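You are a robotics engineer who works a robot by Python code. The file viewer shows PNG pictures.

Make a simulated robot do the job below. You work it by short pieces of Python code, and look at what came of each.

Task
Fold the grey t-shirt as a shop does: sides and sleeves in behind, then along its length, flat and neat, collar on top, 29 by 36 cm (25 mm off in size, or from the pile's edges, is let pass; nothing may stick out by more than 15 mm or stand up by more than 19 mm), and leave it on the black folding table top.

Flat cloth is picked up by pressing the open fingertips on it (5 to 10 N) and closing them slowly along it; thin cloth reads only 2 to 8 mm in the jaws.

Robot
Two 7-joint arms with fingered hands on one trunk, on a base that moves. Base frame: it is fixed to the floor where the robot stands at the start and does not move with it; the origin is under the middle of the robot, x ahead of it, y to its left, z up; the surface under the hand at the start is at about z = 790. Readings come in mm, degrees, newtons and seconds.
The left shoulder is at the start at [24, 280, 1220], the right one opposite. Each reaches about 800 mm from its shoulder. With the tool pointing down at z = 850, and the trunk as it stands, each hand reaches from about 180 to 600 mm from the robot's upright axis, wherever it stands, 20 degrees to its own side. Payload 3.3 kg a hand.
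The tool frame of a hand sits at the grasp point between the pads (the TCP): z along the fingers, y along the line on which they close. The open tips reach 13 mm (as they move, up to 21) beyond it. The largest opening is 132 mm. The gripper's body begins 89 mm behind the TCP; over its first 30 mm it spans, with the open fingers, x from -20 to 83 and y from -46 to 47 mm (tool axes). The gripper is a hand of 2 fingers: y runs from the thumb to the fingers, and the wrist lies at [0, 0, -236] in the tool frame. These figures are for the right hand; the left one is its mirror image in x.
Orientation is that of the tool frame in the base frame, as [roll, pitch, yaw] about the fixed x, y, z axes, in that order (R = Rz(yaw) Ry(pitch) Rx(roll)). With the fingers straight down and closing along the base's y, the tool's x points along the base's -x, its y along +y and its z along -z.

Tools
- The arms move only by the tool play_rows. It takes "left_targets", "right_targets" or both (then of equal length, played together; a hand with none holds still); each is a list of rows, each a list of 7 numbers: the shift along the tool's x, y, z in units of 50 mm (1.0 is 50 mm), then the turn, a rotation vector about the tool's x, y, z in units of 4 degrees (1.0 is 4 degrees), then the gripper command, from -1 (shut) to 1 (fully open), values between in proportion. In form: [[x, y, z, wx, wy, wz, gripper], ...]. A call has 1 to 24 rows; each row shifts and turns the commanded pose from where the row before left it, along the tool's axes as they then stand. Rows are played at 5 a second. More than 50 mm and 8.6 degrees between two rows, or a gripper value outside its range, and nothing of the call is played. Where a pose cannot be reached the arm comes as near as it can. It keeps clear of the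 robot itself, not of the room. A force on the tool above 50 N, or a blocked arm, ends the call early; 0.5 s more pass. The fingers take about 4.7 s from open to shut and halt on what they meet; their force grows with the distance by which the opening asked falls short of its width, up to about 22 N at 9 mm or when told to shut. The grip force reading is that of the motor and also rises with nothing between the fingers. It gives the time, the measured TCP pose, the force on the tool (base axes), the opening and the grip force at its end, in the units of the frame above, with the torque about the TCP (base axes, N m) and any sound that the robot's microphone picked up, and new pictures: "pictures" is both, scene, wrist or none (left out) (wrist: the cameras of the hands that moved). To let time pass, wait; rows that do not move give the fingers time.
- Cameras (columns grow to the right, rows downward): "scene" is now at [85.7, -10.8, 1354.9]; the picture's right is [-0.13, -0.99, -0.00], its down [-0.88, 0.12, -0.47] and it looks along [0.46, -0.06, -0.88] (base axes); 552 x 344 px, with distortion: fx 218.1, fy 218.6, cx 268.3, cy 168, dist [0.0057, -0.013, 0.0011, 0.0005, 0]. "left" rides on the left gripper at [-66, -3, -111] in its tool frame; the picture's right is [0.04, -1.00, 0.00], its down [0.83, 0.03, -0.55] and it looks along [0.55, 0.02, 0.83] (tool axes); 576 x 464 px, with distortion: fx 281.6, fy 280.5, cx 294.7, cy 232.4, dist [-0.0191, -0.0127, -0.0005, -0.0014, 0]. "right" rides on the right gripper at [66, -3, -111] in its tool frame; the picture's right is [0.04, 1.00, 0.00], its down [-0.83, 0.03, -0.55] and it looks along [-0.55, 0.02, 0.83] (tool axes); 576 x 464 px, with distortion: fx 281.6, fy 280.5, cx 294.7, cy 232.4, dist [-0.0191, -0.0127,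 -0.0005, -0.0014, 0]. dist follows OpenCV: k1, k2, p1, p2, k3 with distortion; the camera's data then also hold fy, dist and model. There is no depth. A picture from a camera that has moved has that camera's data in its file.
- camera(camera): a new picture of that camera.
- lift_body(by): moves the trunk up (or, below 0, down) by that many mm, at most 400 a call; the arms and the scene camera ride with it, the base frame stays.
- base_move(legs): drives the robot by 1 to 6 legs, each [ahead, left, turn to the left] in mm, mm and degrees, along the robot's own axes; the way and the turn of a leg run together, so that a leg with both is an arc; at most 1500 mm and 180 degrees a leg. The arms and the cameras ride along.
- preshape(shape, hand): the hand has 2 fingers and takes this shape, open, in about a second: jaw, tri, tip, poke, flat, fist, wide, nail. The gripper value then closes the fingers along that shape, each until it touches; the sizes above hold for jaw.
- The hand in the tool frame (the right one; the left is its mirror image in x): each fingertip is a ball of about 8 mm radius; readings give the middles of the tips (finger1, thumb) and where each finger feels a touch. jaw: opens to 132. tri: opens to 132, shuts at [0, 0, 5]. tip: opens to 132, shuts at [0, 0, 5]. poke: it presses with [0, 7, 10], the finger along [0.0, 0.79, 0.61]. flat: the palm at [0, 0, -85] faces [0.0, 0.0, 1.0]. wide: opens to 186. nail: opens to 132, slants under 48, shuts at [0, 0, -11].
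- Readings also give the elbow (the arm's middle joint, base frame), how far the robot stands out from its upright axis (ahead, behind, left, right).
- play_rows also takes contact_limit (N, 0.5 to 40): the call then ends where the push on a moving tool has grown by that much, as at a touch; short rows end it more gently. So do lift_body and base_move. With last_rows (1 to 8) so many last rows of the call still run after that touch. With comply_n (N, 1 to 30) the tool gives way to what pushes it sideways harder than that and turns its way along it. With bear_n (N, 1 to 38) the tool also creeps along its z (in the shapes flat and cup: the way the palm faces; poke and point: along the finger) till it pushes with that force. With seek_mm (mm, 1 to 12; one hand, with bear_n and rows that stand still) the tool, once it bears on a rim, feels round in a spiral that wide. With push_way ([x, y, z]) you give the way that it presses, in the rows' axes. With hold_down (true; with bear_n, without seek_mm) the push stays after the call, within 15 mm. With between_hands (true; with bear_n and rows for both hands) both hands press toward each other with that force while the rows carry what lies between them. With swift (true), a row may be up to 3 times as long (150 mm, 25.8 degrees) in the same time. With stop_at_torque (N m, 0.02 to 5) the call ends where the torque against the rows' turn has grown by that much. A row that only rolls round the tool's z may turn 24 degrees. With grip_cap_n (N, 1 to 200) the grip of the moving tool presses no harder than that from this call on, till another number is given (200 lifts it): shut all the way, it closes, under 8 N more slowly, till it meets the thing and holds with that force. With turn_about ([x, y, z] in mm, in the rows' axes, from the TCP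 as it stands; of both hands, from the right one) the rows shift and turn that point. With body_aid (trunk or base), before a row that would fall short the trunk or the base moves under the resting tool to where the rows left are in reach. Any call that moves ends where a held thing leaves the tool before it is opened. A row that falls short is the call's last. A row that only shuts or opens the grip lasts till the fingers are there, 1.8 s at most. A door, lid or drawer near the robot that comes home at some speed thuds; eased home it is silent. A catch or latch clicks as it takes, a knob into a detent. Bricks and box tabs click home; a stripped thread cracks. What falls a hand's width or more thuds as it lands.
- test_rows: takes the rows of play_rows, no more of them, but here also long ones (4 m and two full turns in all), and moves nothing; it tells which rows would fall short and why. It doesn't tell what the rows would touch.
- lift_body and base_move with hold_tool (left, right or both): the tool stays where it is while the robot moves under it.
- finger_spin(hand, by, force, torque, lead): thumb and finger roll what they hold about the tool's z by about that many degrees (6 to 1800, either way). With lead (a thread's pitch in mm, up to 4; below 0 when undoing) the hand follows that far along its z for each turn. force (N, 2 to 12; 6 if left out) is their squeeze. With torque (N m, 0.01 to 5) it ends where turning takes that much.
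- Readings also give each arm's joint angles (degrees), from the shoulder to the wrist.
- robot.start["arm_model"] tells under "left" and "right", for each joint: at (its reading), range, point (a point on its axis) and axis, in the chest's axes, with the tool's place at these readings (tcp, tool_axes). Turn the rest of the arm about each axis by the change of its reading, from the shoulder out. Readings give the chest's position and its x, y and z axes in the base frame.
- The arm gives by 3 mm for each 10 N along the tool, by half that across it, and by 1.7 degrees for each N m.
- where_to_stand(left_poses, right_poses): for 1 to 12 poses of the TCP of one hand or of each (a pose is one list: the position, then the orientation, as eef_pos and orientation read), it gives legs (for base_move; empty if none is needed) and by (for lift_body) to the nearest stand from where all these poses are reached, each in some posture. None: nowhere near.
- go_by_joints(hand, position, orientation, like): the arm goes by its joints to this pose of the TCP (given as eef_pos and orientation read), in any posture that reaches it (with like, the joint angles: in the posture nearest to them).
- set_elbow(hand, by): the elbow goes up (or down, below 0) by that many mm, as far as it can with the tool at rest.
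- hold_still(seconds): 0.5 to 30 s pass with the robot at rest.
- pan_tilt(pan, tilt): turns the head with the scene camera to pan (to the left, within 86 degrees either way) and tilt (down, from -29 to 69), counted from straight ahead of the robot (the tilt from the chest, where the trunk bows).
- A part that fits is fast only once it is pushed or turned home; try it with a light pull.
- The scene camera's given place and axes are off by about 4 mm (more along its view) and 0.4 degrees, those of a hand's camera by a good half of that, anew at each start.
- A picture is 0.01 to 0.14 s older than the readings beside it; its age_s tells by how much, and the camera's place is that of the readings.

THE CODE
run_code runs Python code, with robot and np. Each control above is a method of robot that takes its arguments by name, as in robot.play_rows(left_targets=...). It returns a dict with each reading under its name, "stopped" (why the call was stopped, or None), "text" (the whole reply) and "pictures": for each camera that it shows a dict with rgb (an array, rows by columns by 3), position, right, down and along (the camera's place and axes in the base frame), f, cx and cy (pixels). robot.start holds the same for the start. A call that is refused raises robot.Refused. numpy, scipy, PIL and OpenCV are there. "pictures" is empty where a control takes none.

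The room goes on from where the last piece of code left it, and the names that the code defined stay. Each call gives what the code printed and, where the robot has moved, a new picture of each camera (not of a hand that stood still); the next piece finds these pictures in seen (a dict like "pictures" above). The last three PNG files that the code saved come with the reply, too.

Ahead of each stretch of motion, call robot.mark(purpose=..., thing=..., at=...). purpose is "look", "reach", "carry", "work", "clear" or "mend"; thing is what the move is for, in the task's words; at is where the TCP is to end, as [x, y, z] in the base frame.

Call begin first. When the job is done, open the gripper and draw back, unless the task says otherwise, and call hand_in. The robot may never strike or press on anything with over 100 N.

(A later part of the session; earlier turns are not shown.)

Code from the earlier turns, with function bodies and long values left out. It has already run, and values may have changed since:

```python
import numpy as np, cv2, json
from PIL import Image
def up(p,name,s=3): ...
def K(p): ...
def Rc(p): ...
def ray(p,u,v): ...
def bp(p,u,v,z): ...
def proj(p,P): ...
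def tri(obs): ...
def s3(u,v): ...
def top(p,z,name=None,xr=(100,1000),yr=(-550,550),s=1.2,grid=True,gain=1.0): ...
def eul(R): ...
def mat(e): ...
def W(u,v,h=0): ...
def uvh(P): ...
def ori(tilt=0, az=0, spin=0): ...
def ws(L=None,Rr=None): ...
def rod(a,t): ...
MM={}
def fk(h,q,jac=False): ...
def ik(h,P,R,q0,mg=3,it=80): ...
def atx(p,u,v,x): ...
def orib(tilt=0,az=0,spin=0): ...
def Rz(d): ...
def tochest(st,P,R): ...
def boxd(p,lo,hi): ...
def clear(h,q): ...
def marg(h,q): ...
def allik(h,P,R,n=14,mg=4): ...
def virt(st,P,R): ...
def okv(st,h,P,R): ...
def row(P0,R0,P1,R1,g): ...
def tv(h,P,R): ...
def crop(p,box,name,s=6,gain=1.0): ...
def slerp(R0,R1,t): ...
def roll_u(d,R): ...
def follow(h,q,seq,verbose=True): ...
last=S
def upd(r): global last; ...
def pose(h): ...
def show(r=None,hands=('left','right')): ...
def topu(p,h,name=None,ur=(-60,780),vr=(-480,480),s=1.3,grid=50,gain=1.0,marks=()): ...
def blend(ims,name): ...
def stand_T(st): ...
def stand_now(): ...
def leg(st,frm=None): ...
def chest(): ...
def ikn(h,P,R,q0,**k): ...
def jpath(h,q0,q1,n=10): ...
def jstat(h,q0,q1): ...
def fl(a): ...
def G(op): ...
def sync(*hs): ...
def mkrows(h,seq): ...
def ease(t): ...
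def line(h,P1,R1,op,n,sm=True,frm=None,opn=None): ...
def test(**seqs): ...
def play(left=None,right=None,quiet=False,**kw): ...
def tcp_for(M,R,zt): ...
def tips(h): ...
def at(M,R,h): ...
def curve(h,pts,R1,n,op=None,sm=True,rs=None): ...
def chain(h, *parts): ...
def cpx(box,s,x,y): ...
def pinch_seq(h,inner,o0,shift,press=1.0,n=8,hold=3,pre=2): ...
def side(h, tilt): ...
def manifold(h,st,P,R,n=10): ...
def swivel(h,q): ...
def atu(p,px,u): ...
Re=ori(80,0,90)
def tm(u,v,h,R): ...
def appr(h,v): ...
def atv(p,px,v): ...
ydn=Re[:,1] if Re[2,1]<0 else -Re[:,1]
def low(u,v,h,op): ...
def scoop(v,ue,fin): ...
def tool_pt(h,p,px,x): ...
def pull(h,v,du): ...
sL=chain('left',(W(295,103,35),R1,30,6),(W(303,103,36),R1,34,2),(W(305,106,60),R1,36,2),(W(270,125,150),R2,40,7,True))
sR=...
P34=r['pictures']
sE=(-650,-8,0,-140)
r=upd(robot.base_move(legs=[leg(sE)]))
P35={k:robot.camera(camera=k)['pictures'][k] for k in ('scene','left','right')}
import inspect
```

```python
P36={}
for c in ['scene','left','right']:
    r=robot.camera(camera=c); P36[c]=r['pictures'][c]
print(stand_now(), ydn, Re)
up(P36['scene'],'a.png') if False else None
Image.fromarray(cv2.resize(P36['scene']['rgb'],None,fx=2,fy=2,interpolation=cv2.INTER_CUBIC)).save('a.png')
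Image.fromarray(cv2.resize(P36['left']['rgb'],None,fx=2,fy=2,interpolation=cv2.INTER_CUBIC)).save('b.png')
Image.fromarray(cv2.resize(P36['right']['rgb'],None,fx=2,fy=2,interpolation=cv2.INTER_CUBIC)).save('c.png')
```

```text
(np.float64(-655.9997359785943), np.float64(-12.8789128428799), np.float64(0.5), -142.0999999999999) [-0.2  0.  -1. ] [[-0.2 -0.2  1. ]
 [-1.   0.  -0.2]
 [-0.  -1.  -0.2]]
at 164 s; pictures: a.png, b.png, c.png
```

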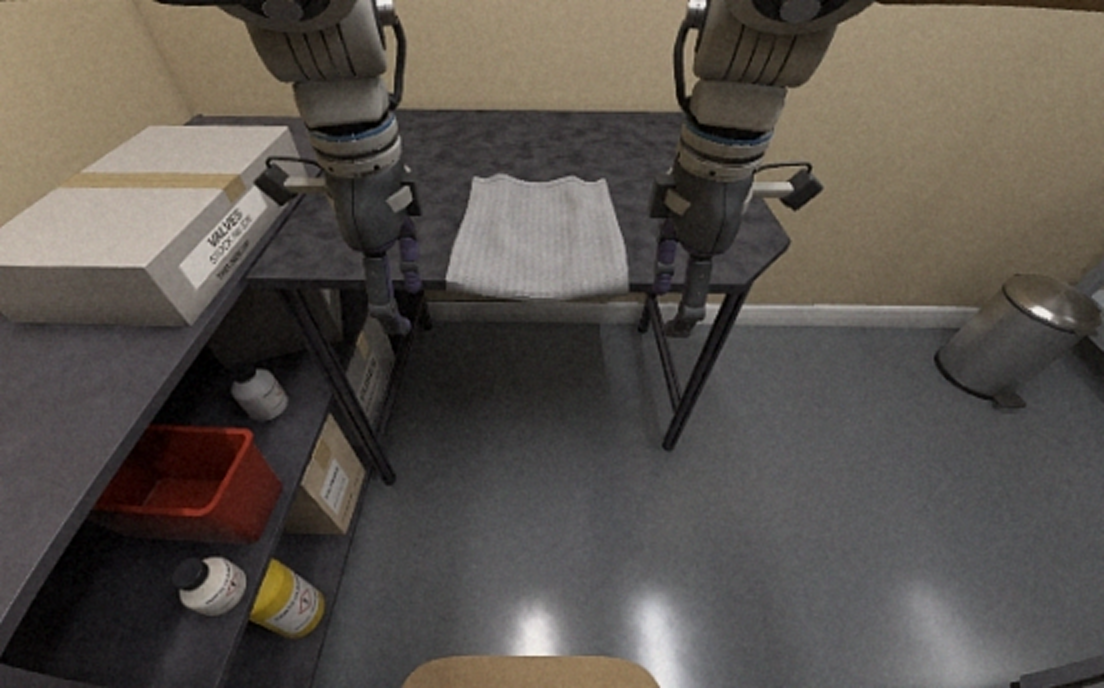

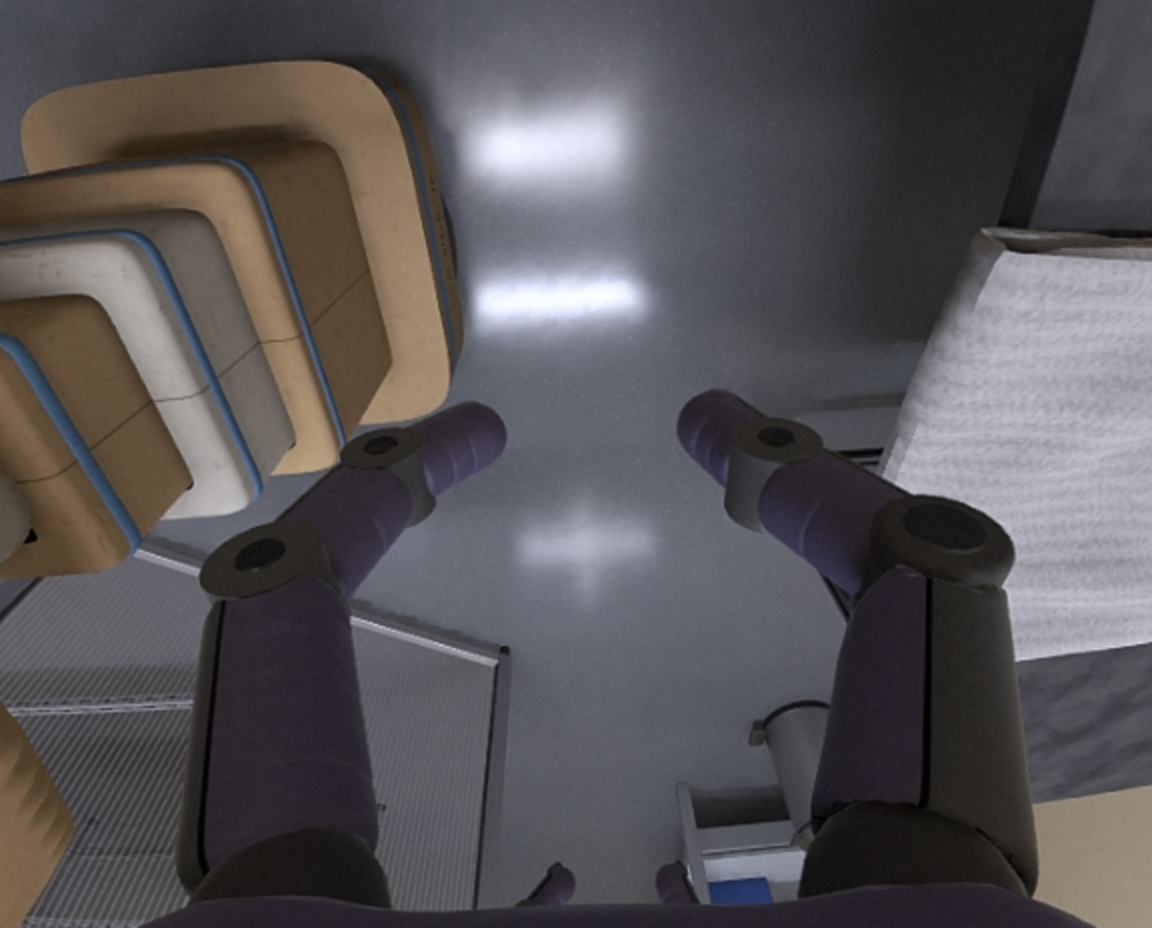

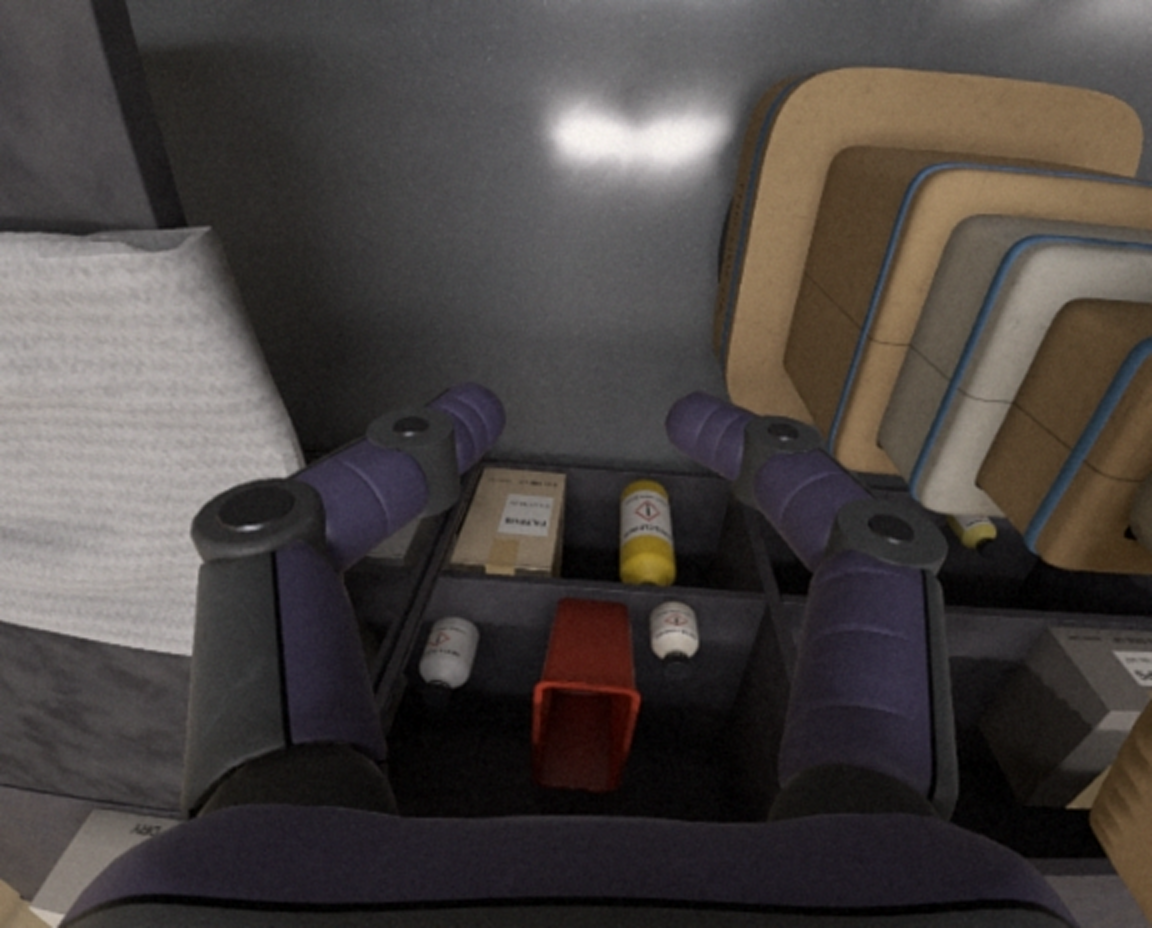

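```python
pl,pr,ps=P36['left'],P36['right'],P36['scene']
f2=lambda x,y:((x+.5)/2-.5,(y+.5)/2-.5)
for nm,p,pts in (('L',pl,[(1030,228),(1095,10)]),('R',pr,[(158,226),(95,5)])):
    print(nm,[uvh(bp(p,*f2(*q),790)) for q in pts])
print('scene edge',[uvh(bp(ps,*f2(*q),790)) for q in [(280,279),(430,283),(640,286),(735,282)]])
X,e=tri([(pl,*f2(982,229)),(ps,*f2(447,284))]);print(uvh(X),e)
X,e=tri([(pr,*f2(210,228)),(ps,*f2(628,288))]);print(uvh(X),e)
X,e=tri([(pl,*f2(1003,250)),(ps,*f2(449,275))]);print(uvh(X),e)
crop(ps,(205,70,335,160),'a.png',8)
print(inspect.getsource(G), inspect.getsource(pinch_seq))
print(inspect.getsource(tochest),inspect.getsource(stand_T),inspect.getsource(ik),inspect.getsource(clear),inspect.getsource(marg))
```

```text
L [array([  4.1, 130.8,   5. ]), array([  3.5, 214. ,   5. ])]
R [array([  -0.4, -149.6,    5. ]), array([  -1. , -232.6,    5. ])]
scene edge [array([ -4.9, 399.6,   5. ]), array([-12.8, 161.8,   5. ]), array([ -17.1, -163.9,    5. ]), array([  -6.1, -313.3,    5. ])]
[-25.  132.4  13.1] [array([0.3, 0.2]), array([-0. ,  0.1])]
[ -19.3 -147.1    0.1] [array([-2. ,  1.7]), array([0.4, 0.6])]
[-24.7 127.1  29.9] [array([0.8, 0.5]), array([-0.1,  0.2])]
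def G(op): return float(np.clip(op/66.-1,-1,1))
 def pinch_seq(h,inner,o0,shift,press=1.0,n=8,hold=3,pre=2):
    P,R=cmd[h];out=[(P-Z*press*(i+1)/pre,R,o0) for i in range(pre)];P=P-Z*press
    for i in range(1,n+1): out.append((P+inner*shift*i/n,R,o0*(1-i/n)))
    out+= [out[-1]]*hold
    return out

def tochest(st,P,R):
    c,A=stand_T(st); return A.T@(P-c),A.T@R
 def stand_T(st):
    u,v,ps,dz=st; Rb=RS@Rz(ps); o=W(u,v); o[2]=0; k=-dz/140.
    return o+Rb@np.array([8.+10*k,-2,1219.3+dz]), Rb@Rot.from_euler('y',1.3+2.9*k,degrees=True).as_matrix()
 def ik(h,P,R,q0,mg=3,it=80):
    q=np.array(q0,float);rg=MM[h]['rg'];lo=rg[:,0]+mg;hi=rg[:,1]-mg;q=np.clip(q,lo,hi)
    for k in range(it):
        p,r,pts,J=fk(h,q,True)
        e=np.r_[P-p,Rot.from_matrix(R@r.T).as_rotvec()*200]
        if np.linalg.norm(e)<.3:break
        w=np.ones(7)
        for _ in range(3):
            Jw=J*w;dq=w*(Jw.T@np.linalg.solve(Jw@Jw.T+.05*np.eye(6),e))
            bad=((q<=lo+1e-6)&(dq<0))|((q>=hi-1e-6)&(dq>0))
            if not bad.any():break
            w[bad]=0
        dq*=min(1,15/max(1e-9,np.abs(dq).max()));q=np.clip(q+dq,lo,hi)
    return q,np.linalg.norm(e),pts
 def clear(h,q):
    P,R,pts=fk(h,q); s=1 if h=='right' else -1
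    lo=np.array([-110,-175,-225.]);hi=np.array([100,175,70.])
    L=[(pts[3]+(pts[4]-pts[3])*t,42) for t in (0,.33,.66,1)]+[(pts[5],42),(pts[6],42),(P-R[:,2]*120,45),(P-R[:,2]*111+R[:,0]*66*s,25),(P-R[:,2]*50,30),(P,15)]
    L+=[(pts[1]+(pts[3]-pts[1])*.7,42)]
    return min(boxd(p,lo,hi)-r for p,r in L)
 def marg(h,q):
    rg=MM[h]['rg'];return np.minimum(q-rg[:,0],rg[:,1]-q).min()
at 164 s; pictures: a.png
```

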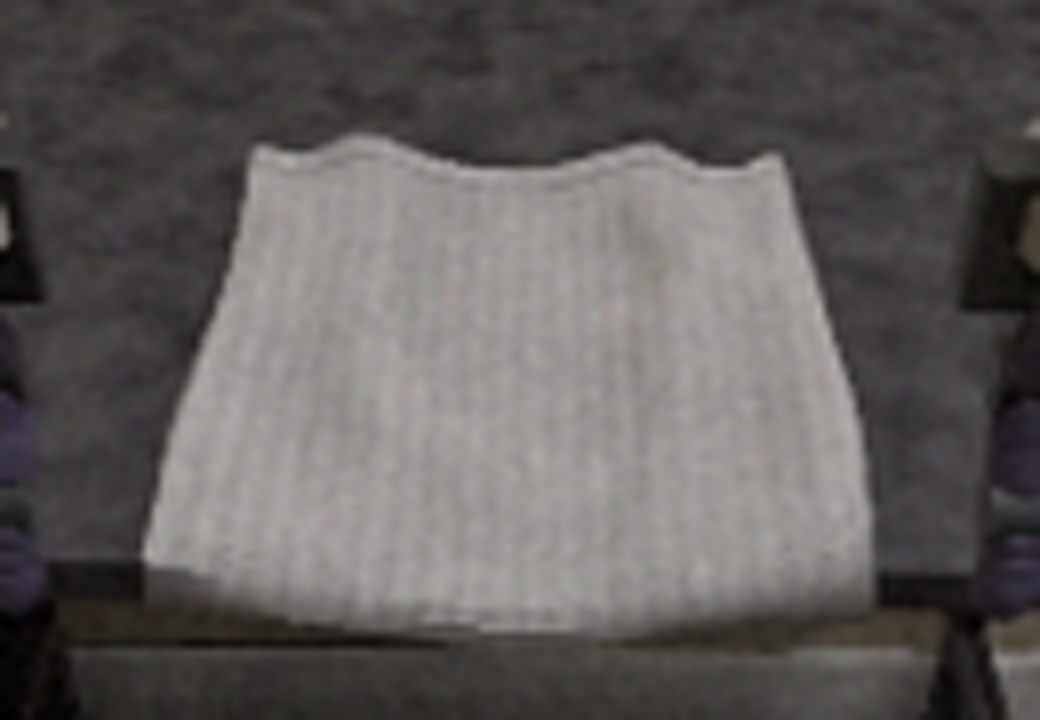

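```python
st=stand_now(); VG={'left':100.,'right':-117.}
for h in MM:
    v=VG[h];q=np.array(last[h+'_joint angles']);print(h)
    seq=[(st,W(-140,v,105),side(h,35)),(st,W(-90,v,50),side(h,65)),(st,tm(-50,v,12,Re),Re),(st,tm(-13,v,12,Re),Re),
         (st,W(-25,v,80),side(h,75)),(st,W(-45,v,170),side(h,62)),(st,W(-75,v,250),side(h,52)),(st,W(-130,v,285),side(h,45)),(st,W(-170,v,255),side(h,35))]
    for a in (-560,-460,-360): 
        s=(a,st[1],st[2],st[3]); seq.append((s,W(-170+a-st[0],v,255),side(h,35)))
    for a in (-280,-200,-150):
        s=(a,st[1],st[2],st[3]); seq.append((s,W(126,v,255),side(h,35)))
    seq+=[(s,W(190,v,215),side(h,20)),(s,W(250,v,170),side(h,5)),(s,W(300,v,120),side(h,-5)),(s,W(335,v,70),side(h,-10)),(s,W(365,v,70),side(h,0)),(s,W(380,v,110),side(h,10))]
    follow(h,q,seq)
```

```text
left
   [-140.  100.  105.] [ 128.5    4.5 -121.9  100.5  -58.3   -6.1    3.9] err 0 marg 25 clr 101 elb [-375.6  268.9  444.6]
   [-90. 100.  50.] [ 110.8   -5.6 -134.5   99.7  -61.   -53.4   20.3] err 0 marg 12 clr 89 elb [-343.2  221.6  355.6]
   [-54.9 100.   12.9] [  95.5   -9.7 -143.9   81.9  -50.3  -71.5   14. ] err 0 marg 3 clr 88 elb [-339.6  204.5  276. ]
   [-17.9 100.   12.9] [  94.5   -5.8 -144.4   75.   -27.7  -67.1   -8.9] err 0 marg 3 clr 98 elb [-336.3  224.1  270.9]
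   [-25. 100.  80.] [ 104.     2.7 -129.3   87.6  -40.4  -63.1  -11.3] err 0 marg 18 clr 113 elb [-334.2  262.2  324.2]
   [-45. 100. 170.] [ 114.2    9.6 -107.3   92.4  -65.7  -42.1  -10.5] err 0 marg 18 clr 119 elb [-348.5  292.2  384.2]
   [-75. 100. 250.] [126.1   9.5 -98.7  87.5 -76.7 -19.  -13.1] err 0 marg 7 clr 112 elb [-375.6  290.3  442.9]
   [-130.  100.  285.] [137.6   9.3 -99.7  91.3 -79.9  -1.5  -8.4] err 0 marg 4 clr 113 elb [-410.5  289.1  489.4]
   [-170.  100.  255.] [ 139.2    9.4 -101.1   94.4  -79.7    9.3   -5.5] err 0 marg 4 clr 114 elb [-415.4  289.7  494.5]
   [-74. 100. 255.] [ 140.5    9.2 -103.    94.9  -77.7   10.3   -4.9] err 0 marg 6 clr 114 elb [-323.3  288.9  498.6]
   [ 26. 100. 255.] [ 141.5    8.9 -104.6   95.2  -76.1   11.2   -4.4] err 0 marg 8 clr 114 elb [-226.5  287.8  501.8]
   [126. 100. 255.] [ 142.4    8.7 -105.9   95.5  -74.8   11.9   -4. ] err 0 marg 9 clr 114 elb [-129.3  286.9  504.5]
   [126. 100. 255.] [148.9  11.7 -98.9 115.4 -77.1  15.5  13.5] err 0 marg 7 clr 125 elb [-78.3 301.2 526.8]
   [126. 100. 255.] [156.3  12.1 -89.4 130.9 -76.3  23.9  31.4] err 0 marg 8 clr 69 elb [-34.1 302.6 548.8]
   [126. 100. 255.] [161.5  11.7 -81.8 138.  -73.7  31.3  42.8] err 0 marg 6 clr 28 elb [-11.4 300.5 561.6]
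   [190. 100. 215.] [147.8  12.9 -97.4 119.9 -73.   28.6  18.7] err 0 marg 11 clr 114 elb [ 55.  307.1 523.4]
   [250. 100. 170.] [ 137.4    6.6 -111.9   92.9  -71.2   37.2   -5.4] err 0 marg 13 clr 106 elb [100.7 276.9 484.6]
   [300. 100. 120.] [ 127.4   -6.9 -129.7   62.8  -69.1   53.3  -24.7] err 0 marg 15 clr 73 elb [130.8 213.5 434. ]
   [335. 100.  70.] [ 115.7  -15.6 -145.    41.7  -65.    65.5  -32.4] err 9 marg 2 clr 63 elb [147.  175.8 371.9]
   [365. 100.  70.] [ 115.4  -15.3 -142.1   40.5  -63.5   56.3  -30.8] err 0 marg 5 clr 63 elb [147.3 176.4 371.5]
   [380. 100. 110.] [ 121.4   -7.  -125.3   53.6  -69.    35.7  -28.6] err 0 marg 15 clr 74 elb [143.3 211.5 408.6]
right
   [-140. -117.  105.] [ 127.8    4.5 -120.6  100.4  -60.1   -6.5    5. ] err 0 marg 24 clr 98 elb [-369.  -289.   442.7]
   [ -90. -117.   50.] [ 110.3   -6.3 -133.9   99.3  -63.6  -53.    22.8] err 0 marg 13 clr 85 elb [-339.3 -238.   354. ]
   [ -54.9 -117.    12.9] [  94.9  -10.9 -143.5   80.9  -55.   -70.9   18.4] err 0 marg 4 clr 84 elb [-337.5 -218.8  273.7]
   [ -17.9 -117.    12.9] [  94.4   -7.1 -144.2   74.4  -32.7  -66.9   -4. ] err 0 marg 3 clr 93 elb [-333.4 -238.1  271.1]
   [ -25. -117.   80.] [ 104.4    1.  -129.9   87.1  -44.8  -62.7   -6. ] err 0 marg 17 clr 106 elb [-330.  -274.   326.7]
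   [ -45. -117.  170.] [ 116.2    8.1 -110.2   92.8  -65.7  -40.6   -6.6] err 0 marg 18 clr 111 elb [-345.7 -305.3  393.4]
   [ -75. -117.  250.] [ 128.1    8.7 -101.6   88.2  -75.4  -17.4  -10.5] err 0 marg 9 clr 107 elb [-374.6 -307.2  451. ]
   [-130. -117.  285.] [ 138.2    8.8 -100.3   91.5  -79.9   -1.1   -6.8] err 0 marg 4 clr 109 elb [-406.8 -307.5  492.2]
   [-170. -117.  255.] [ 139.6    8.9 -101.4   94.6  -79.7    9.6   -4. ] err 0 marg 4 clr 110 elb [-411.3 -308.4  496.8]
   [ -74. -117.  255.] [ 140.9    8.7 -103.3   95.1  -77.7   10.7   -3.4] err 0 marg 6 clr 110 elb [-319.3 -307.5  500.9]
   [  26. -117.  255.] [ 141.9    8.5 -104.9   95.4  -76.1   11.5   -2.8] err 0 marg 8 clr 110 elb [-222.6 -306.7  504.1]
   [ 126. -117.  255.] [ 142.8    8.2 -106.2   95.7  -74.8   12.2   -2.4] err 0 marg 9 clr 110 elb [-125.3 -305.7  506.8]
   [ 126. -117.  255.] [149.3  10.9 -99.  115.3 -77.   15.9  15. ] err 0 marg 7 clr 121 elb [ -74.1 -318.7  529.1]
   [ 126. -117.  255.] [156.6  11.  -89.3 130.3 -76.3  24.4  32.9] err 0 marg 8 clr 68 elb [ -29.8 -319.   551. ]
   [ 126. -117.  255.] [161.8  10.3 -81.6 137.1 -73.7  31.6  44.3] err 0 marg 7 clr 27 elb [  -7.  -316.2  563.6]
   [ 190. -117.  215.] [148.1  12.1 -97.3 119.7 -72.7  28.8  20.3] err 0 marg 11 clr 113 elb [  60.  -324.7  525.4]
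   [ 250. -117.  170.] [ 137.5    6.4 -111.8   93.3  -70.8   37.2   -3.6] err 0 marg 13 clr 103 elb [ 105.4 -297.1  485.9]
   [ 300. -117.  120.] [ 127.5   -6.4 -129.    63.9  -68.7   52.8  -22.8] err 0 marg 15 clr 72 elb [ 134.8 -236.5  435.6]
   [ 335. -117.   70.] [ 115.7  -15.6 -145.    41.9  -64.7   65.8  -31.1] err 7 marg 2 clr 61 elb [ 150.4 -196.4  372.4]
   [ 365. -117.   70.] [ 115.6  -14.7 -140.6   41.6  -64.2   55.   -29.8] err 0 marg 6 clr 63 elb [ 151.1 -199.4  373.6]
   [ 380. -117.  110.] [ 121.6   -6.6 -124.7   54.7  -69.    35.1  -27. ] err 0 marg 15 clr 73 elb [ 147.3 -234.1  410.3]
at 164 s; pictures: none, as the robot has not moved
```

```python
sq={h:curve(h,[W(-145,VG[h],105),W(-95,VG[h],50),tm(-55,VG[h],10,Re)],Re,16,op=56) for h in MM}
rr=test(**sq)
if 'every row' in rr['text']:
    robot.mark(purpose='reach',thing='grey t-shirt, cross fold',at=fl(sq['left'][-1][0]))
    r=play(**sq,pictures='both'); P37=r['pictures']
    for h in MM: print(h,tips(h))
    up(P37['left'],'a.png',2);up(P37['right'],'b.png',2)
```

```text
every row is in reach
left fingertips at the last pose, as now bent (base frame): [[161.0, 121.0, 768.0], [170.0, 120.0, 823.0]]
right fingertips at the last pose, as now bent (base frame): [[120.0, -92.0, 768.0], [129.0, -94.0, 823.0]]
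t 168.3 stopped None base [-446.5, 123.3, -10.4] chest [-422.4, 121.2, 1076.5]
  left [-59.2 100.4  10.7] ori [-100.1, 0.0, -101.0] F [-1.4, 0.9, 1.3] open 55.0 gf 0.2 tips [[-0.4, 36.0, 5.3], [-0.4, -35.5, 5.4]] q [94.1, -6.4, -138.2, 85.2, -52.7, -76.4, 10.9]
  right [ -59.5 -117.4   11.8] ori [-100.1, -0.2, -100.9] F [0.5, -0.8, 0.3] open 55.7 gf 0.0 tips [[0.2, 36.3, 5.0], [-0.2, -35.4, 5.4]] q [93.3, -6.1, -136.6, 85.1, -58.2, -77.1, 14.7]
left [array([-60.3, 100.8, -25.7]), array([-47.6, 100.8,  44.7])]
right [array([ -60.9, -117.7,  -24.8]), array([ -48. , -117. ,   45.7])]
at 168 s; pictures: scene, right, left, a.png, b.png
```

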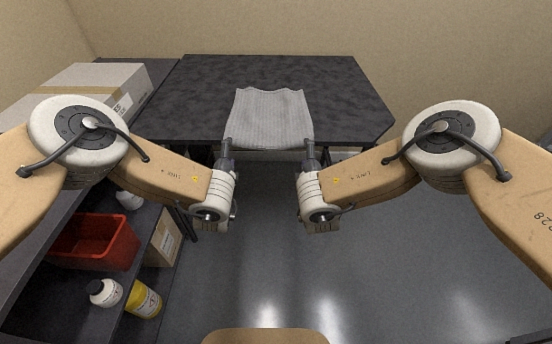

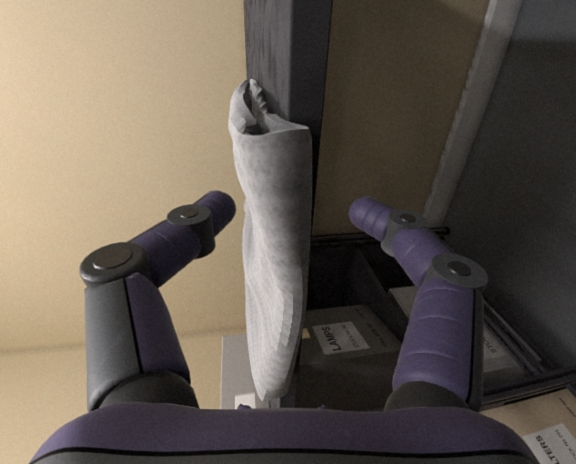

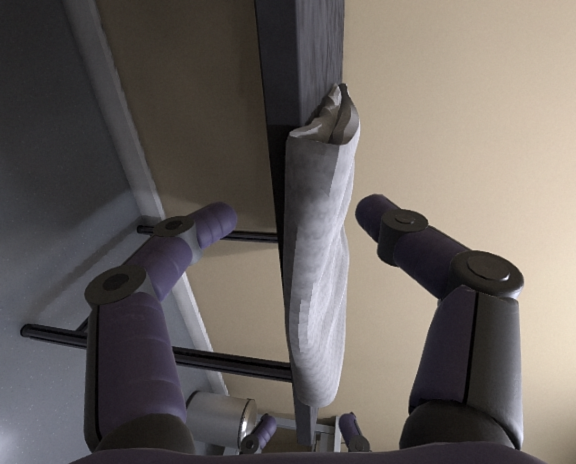

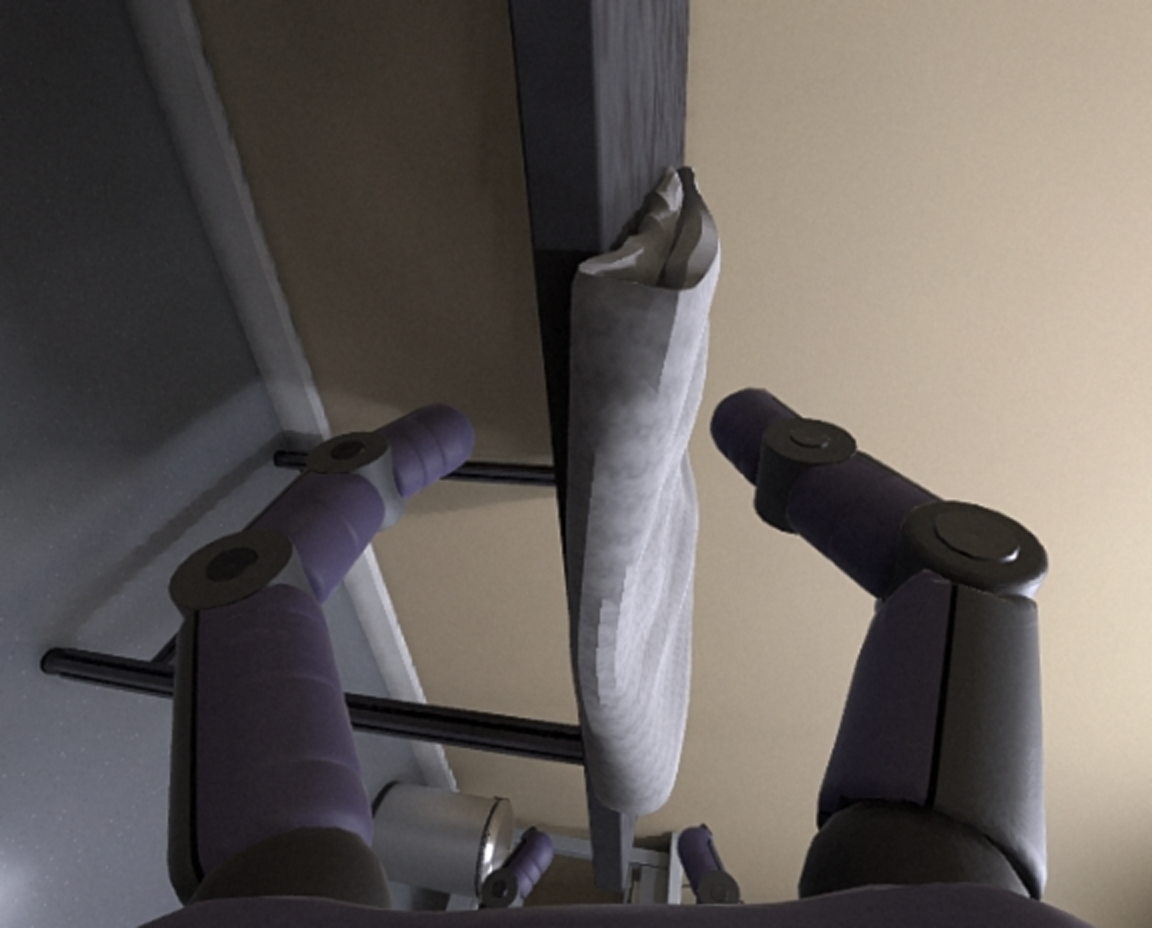

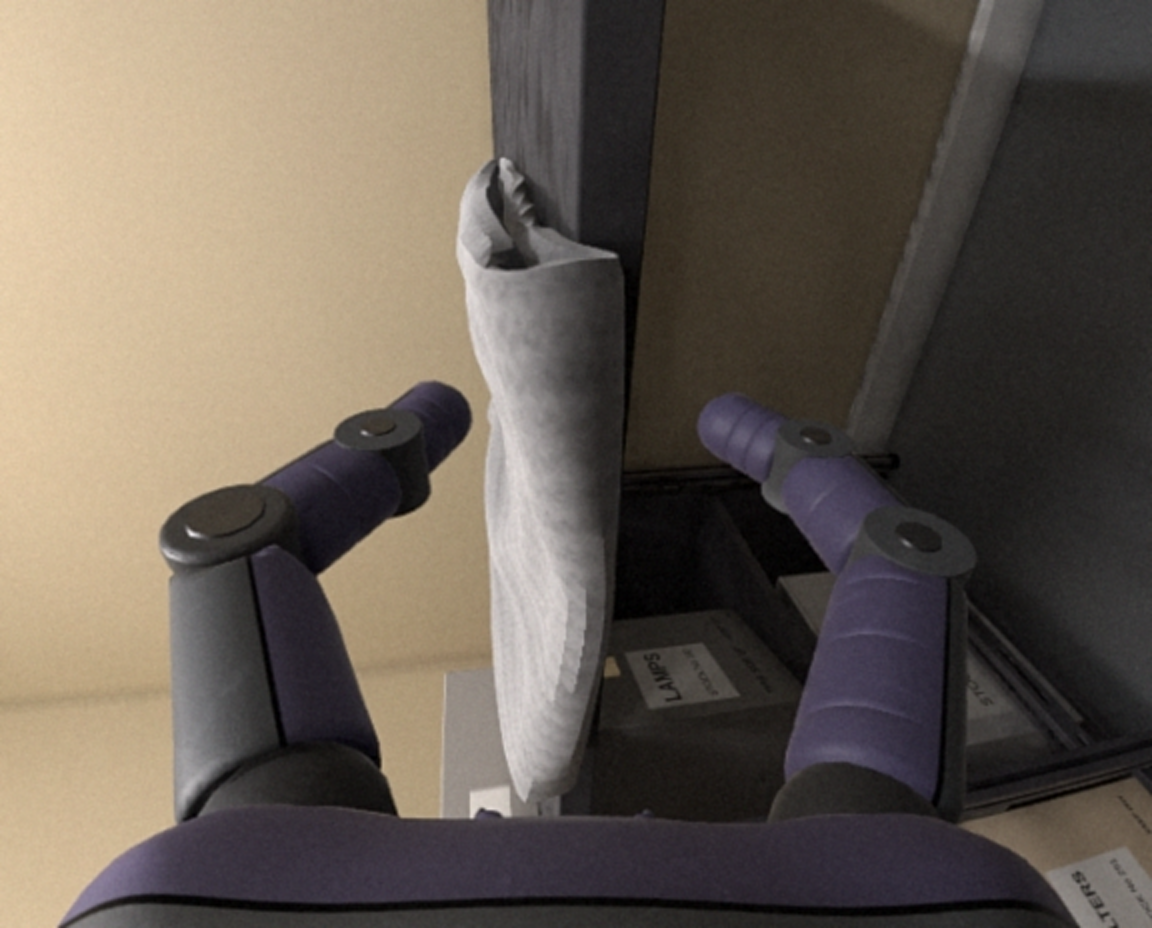

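```python
a,b=P37['left'],P37['right']
for nm,o in (('L low',[(pl,*f2(982,229)),(a,*f2(580,266))]),('L up',[(pl,*f2(1003,250)),(a,*f2(680,290))]),('R low',[(pr,*f2(210,228)),(b,*f2(617,255))]),('R up',[(pr,*f2(163,252)),(b,*f2(485,268))])):
    X,e=tri(o);print(nm,uvh(X),e)
for nm,p,pts,u in (('L',a,[(598,245),(591,5),(533,245),(510,5)],4),('R',b,[(582,235),(584,5),(643,250),(665,5)],-.5)):
    print(nm,[atu(p,f2(*q),u) for q in pts], uvh(p['position']))
print('top silhouette L',[atv(a,f2(*q),v) for q,v in (((719,255),127),((709,330),100),((570,340),100))])
print('top silhouette R',[atv(b,f2(*q),v) for q,v in (((458,235),-143),((475,330),-117),((623,340),-117))])
print('L bottom',atu(a,f2(570,340),-25),atu(a,f2(568,440),-25),'R bottom',atu(b,f2(623,340),-25),atu(b,f2(621,440),-25))
print('L top',atu(a,f2(709,330),0),atu(a,f2(700,400),0),'R top',atu(b,f2(472,330),0),atu(b,f2(490,400),0))
```

```text
L low [-17.4 130.    2.3] [array([-0.1,  0.3]), array([-0. , -0.5])]
L up [-25.  126.7  29. ] [array([-0.4,  0.8]), array([ 0. , -1.4])]
R low [ -21.4 -148.9   -0.3] [array([-0.1, -0.4]), array([-0.1,  0.8])]
R up [ -21.8 -145.8   33.3] [array([-0.1, -0.3]), array([-0. ,  0.5])]
L [array([  4. , 130.4,   3.6]), array([  4. , 186.9,   3.9]), array([  4. , 130.5, -16.2]), array([  4. , 188.2, -16.5])] [-167.4  167.7   33.2]
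R [array([  -0.5, -149.9,    5.4]), array([  -0.5, -202.3,    6.9]), array([  -0.5, -145.9,  -13. ]), array([  -0.5, -203.7,  -13. ])] [-168.  -183.7   34.3]
top silhouette L [array([  7.1, 127. ,  38.9]), array([ 18.4, 100. ,  38. ]), array([  5.7, 100. ,  -7. ])]
top silhouette R [array([  31.8, -143. ,   41.1]), array([  13.7, -117. ,   37.4]), array([   2.1, -117. ,   -9.8])]
L bottom [-25.  112.    0.1] [-25.   80.1  -2.4] R bottom [ -25.  -127.6   -2.7] [-25.  -95.5  -4.7]
L top [ -0.  106.7  37.5] [-0.  83.  36.4] R top [  -0.  -122.1   38.1] [ -0.  -98.1  33.9]
at 168 s; pictures: none, as the robot has not moved
```

```python
UL={'left':-10.5,'right':-13.5}
sq={h:chain(h,(*low(UL[h]-25,VG[h],-19,57),2),(*low(UL[h],VG[h],-19,57),4,True)) for h in MM}
rr=test(**sq)
if 'every row' in rr['text']:
    robot.mark(purpose='reach',thing='grey t-shirt, cross fold',at=fl(sq['left'][-1][0]))
    r=play(**sq,pictures='wrist',contact_limit=6); P38=r['pictures']
    for h in MM: print(h,tips(h))
    up(P38['left'],'a.png',2);up(P38['right'],'b.png',2)
```

```text
every row is in reach
left fingertips at the last pose, as now bent (base frame): [[209.0, 112.0, 767.0], [222.0, 110.0, 838.0]]
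right fingertips at the last pose, as now bent (base frame): [[166.0, -101.0, 767.0], [178.0, -103.0, 838.0]]
t 170.9 stopped None base [-446.5, 123.3, -10.4] chest [-422.0, 121.2, 1076.2]
  left [-8.5 99.6 18.6] ori [-100.1, 0.0, -100.9] F [-1.5, 0.9, 1.2] open 56.4 gf 0.1 tips [[-0.4, 36.0, 5.3], [0.2, -36.9, 4.9]] q [96.0, -5.7, -143.0, 76.2, -29.7, -67.1, -8.1]
  right [ -11.5 -116.8   18.4] ori [-100.0, -0.2, -101.0] F [0.4, -0.8, 0.2] open 57.1 gf 0.0 tips [[0.2, 36.3, 5.0], [-0.1, -36.7, 5.5]] q [96.5, -7.1, -143.9, 77.0, -36.9, -67.4, -0.1]
left [array([ -9.6, 100. , -17.8]), array([ 2.8, 99.4, 54.1])]
right [array([ -12.9, -117.1,  -18.2]), array([   0.3, -116.6,   53.6])]
at 171 s; pictures: scene, right, left, a.png, b.png
```

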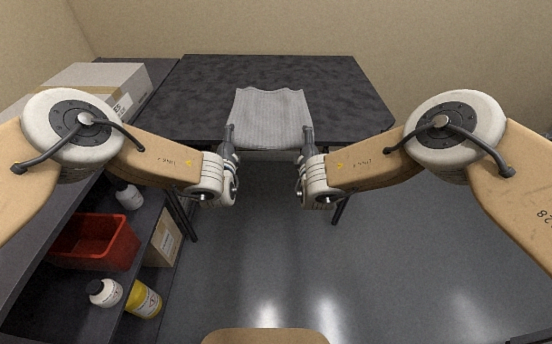

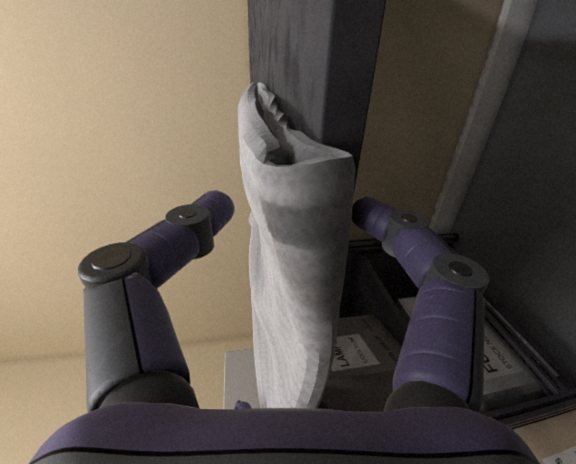

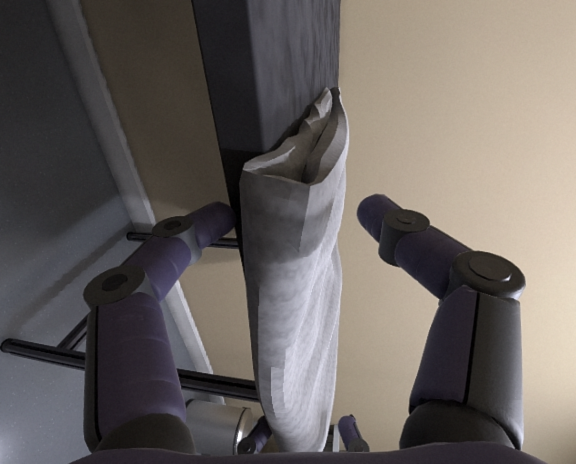

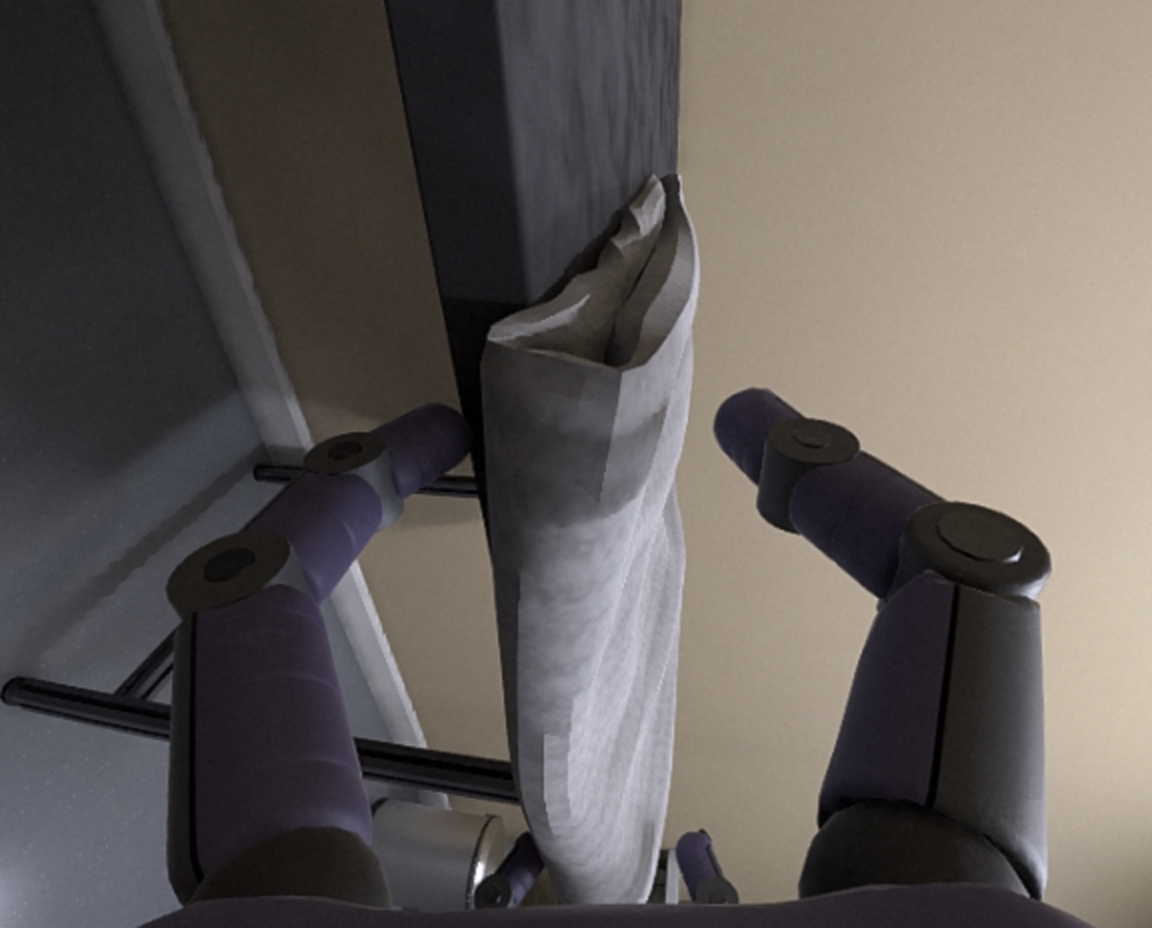

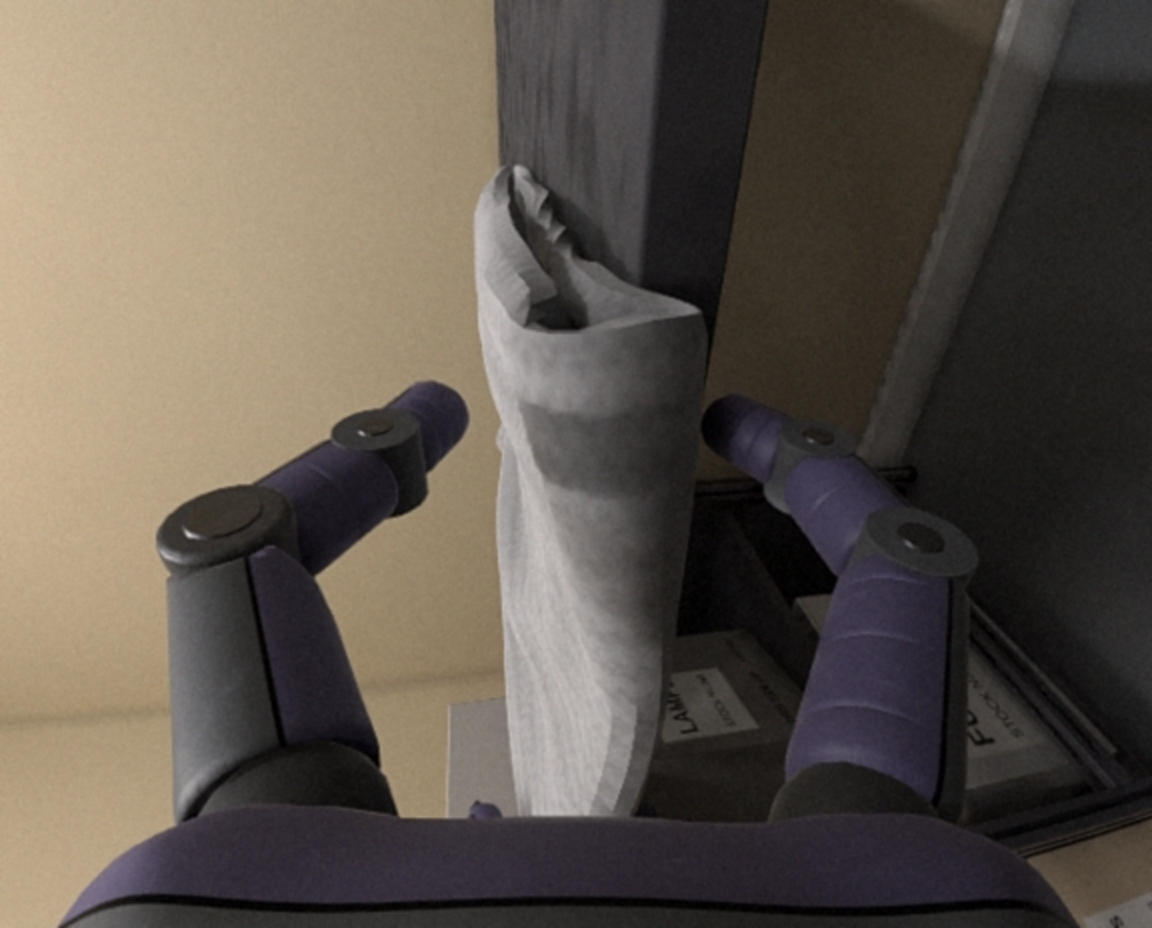

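```python
sq={}
for h in MM:
    Pg=low(UL[h]+.5,VG[h],1,9)[0]
    sq[h]=chain(h,(Pg,Re,9,9),(Pg,Re,0,1),(Pg,Re,0,3))
robot.mark(purpose='reach',thing='grey t-shirt, cross fold',at=fl(sq['left'][-1][0]))
r=play(**sq,pictures='wrist'); P39=r['pictures']
for h in MM: print(h,tips(h))
up(P39['left'],'a.png',2);up(P39['right'],'b.png',2)
```

```text
t 176.0 stopped None base [-446.5, 123.3, -10.4] chest [-422.2, 121.2, 1077.2]
  left [-12.2 100.3  15. ] ori [-100.1, 0.0, -101.0] F [-0.6, 0.7, 1.6] open 12.7 gf 21.9 tips [[-0.2, 7.9, 2.5], [-0.3, -11.8, 2.6]] q [95.0, -4.5, -142.2, 76.9, -27.1, -68.6, -11.6]
  right [ -14.8 -117.2   15. ] ori [-100.0, -0.1, -100.9] F [0.1, -0.9, 1.0] open 13.4 gf 21.7 tips [[0.1, 8.0, 1.8], [-0.4, -12.1, 2.8]] q [95.2, -5.1, -142.0, 77.8, -33.2, -69.5, -5.5]
  ! left_mean force [-0.59, 0.62, 1.54]
  ! right_mean force [0.23, -0.97, 0.93]
left [array([-11.1, 100.5,   6.8]), array([ -7.6, 100.6,  26.2])]
right [array([ -14.4, -117.3,    6.8]), array([  -9.9, -116.8,   26.4])]
at 176 s; pictures: scene, right, left, a.png, b.png
```

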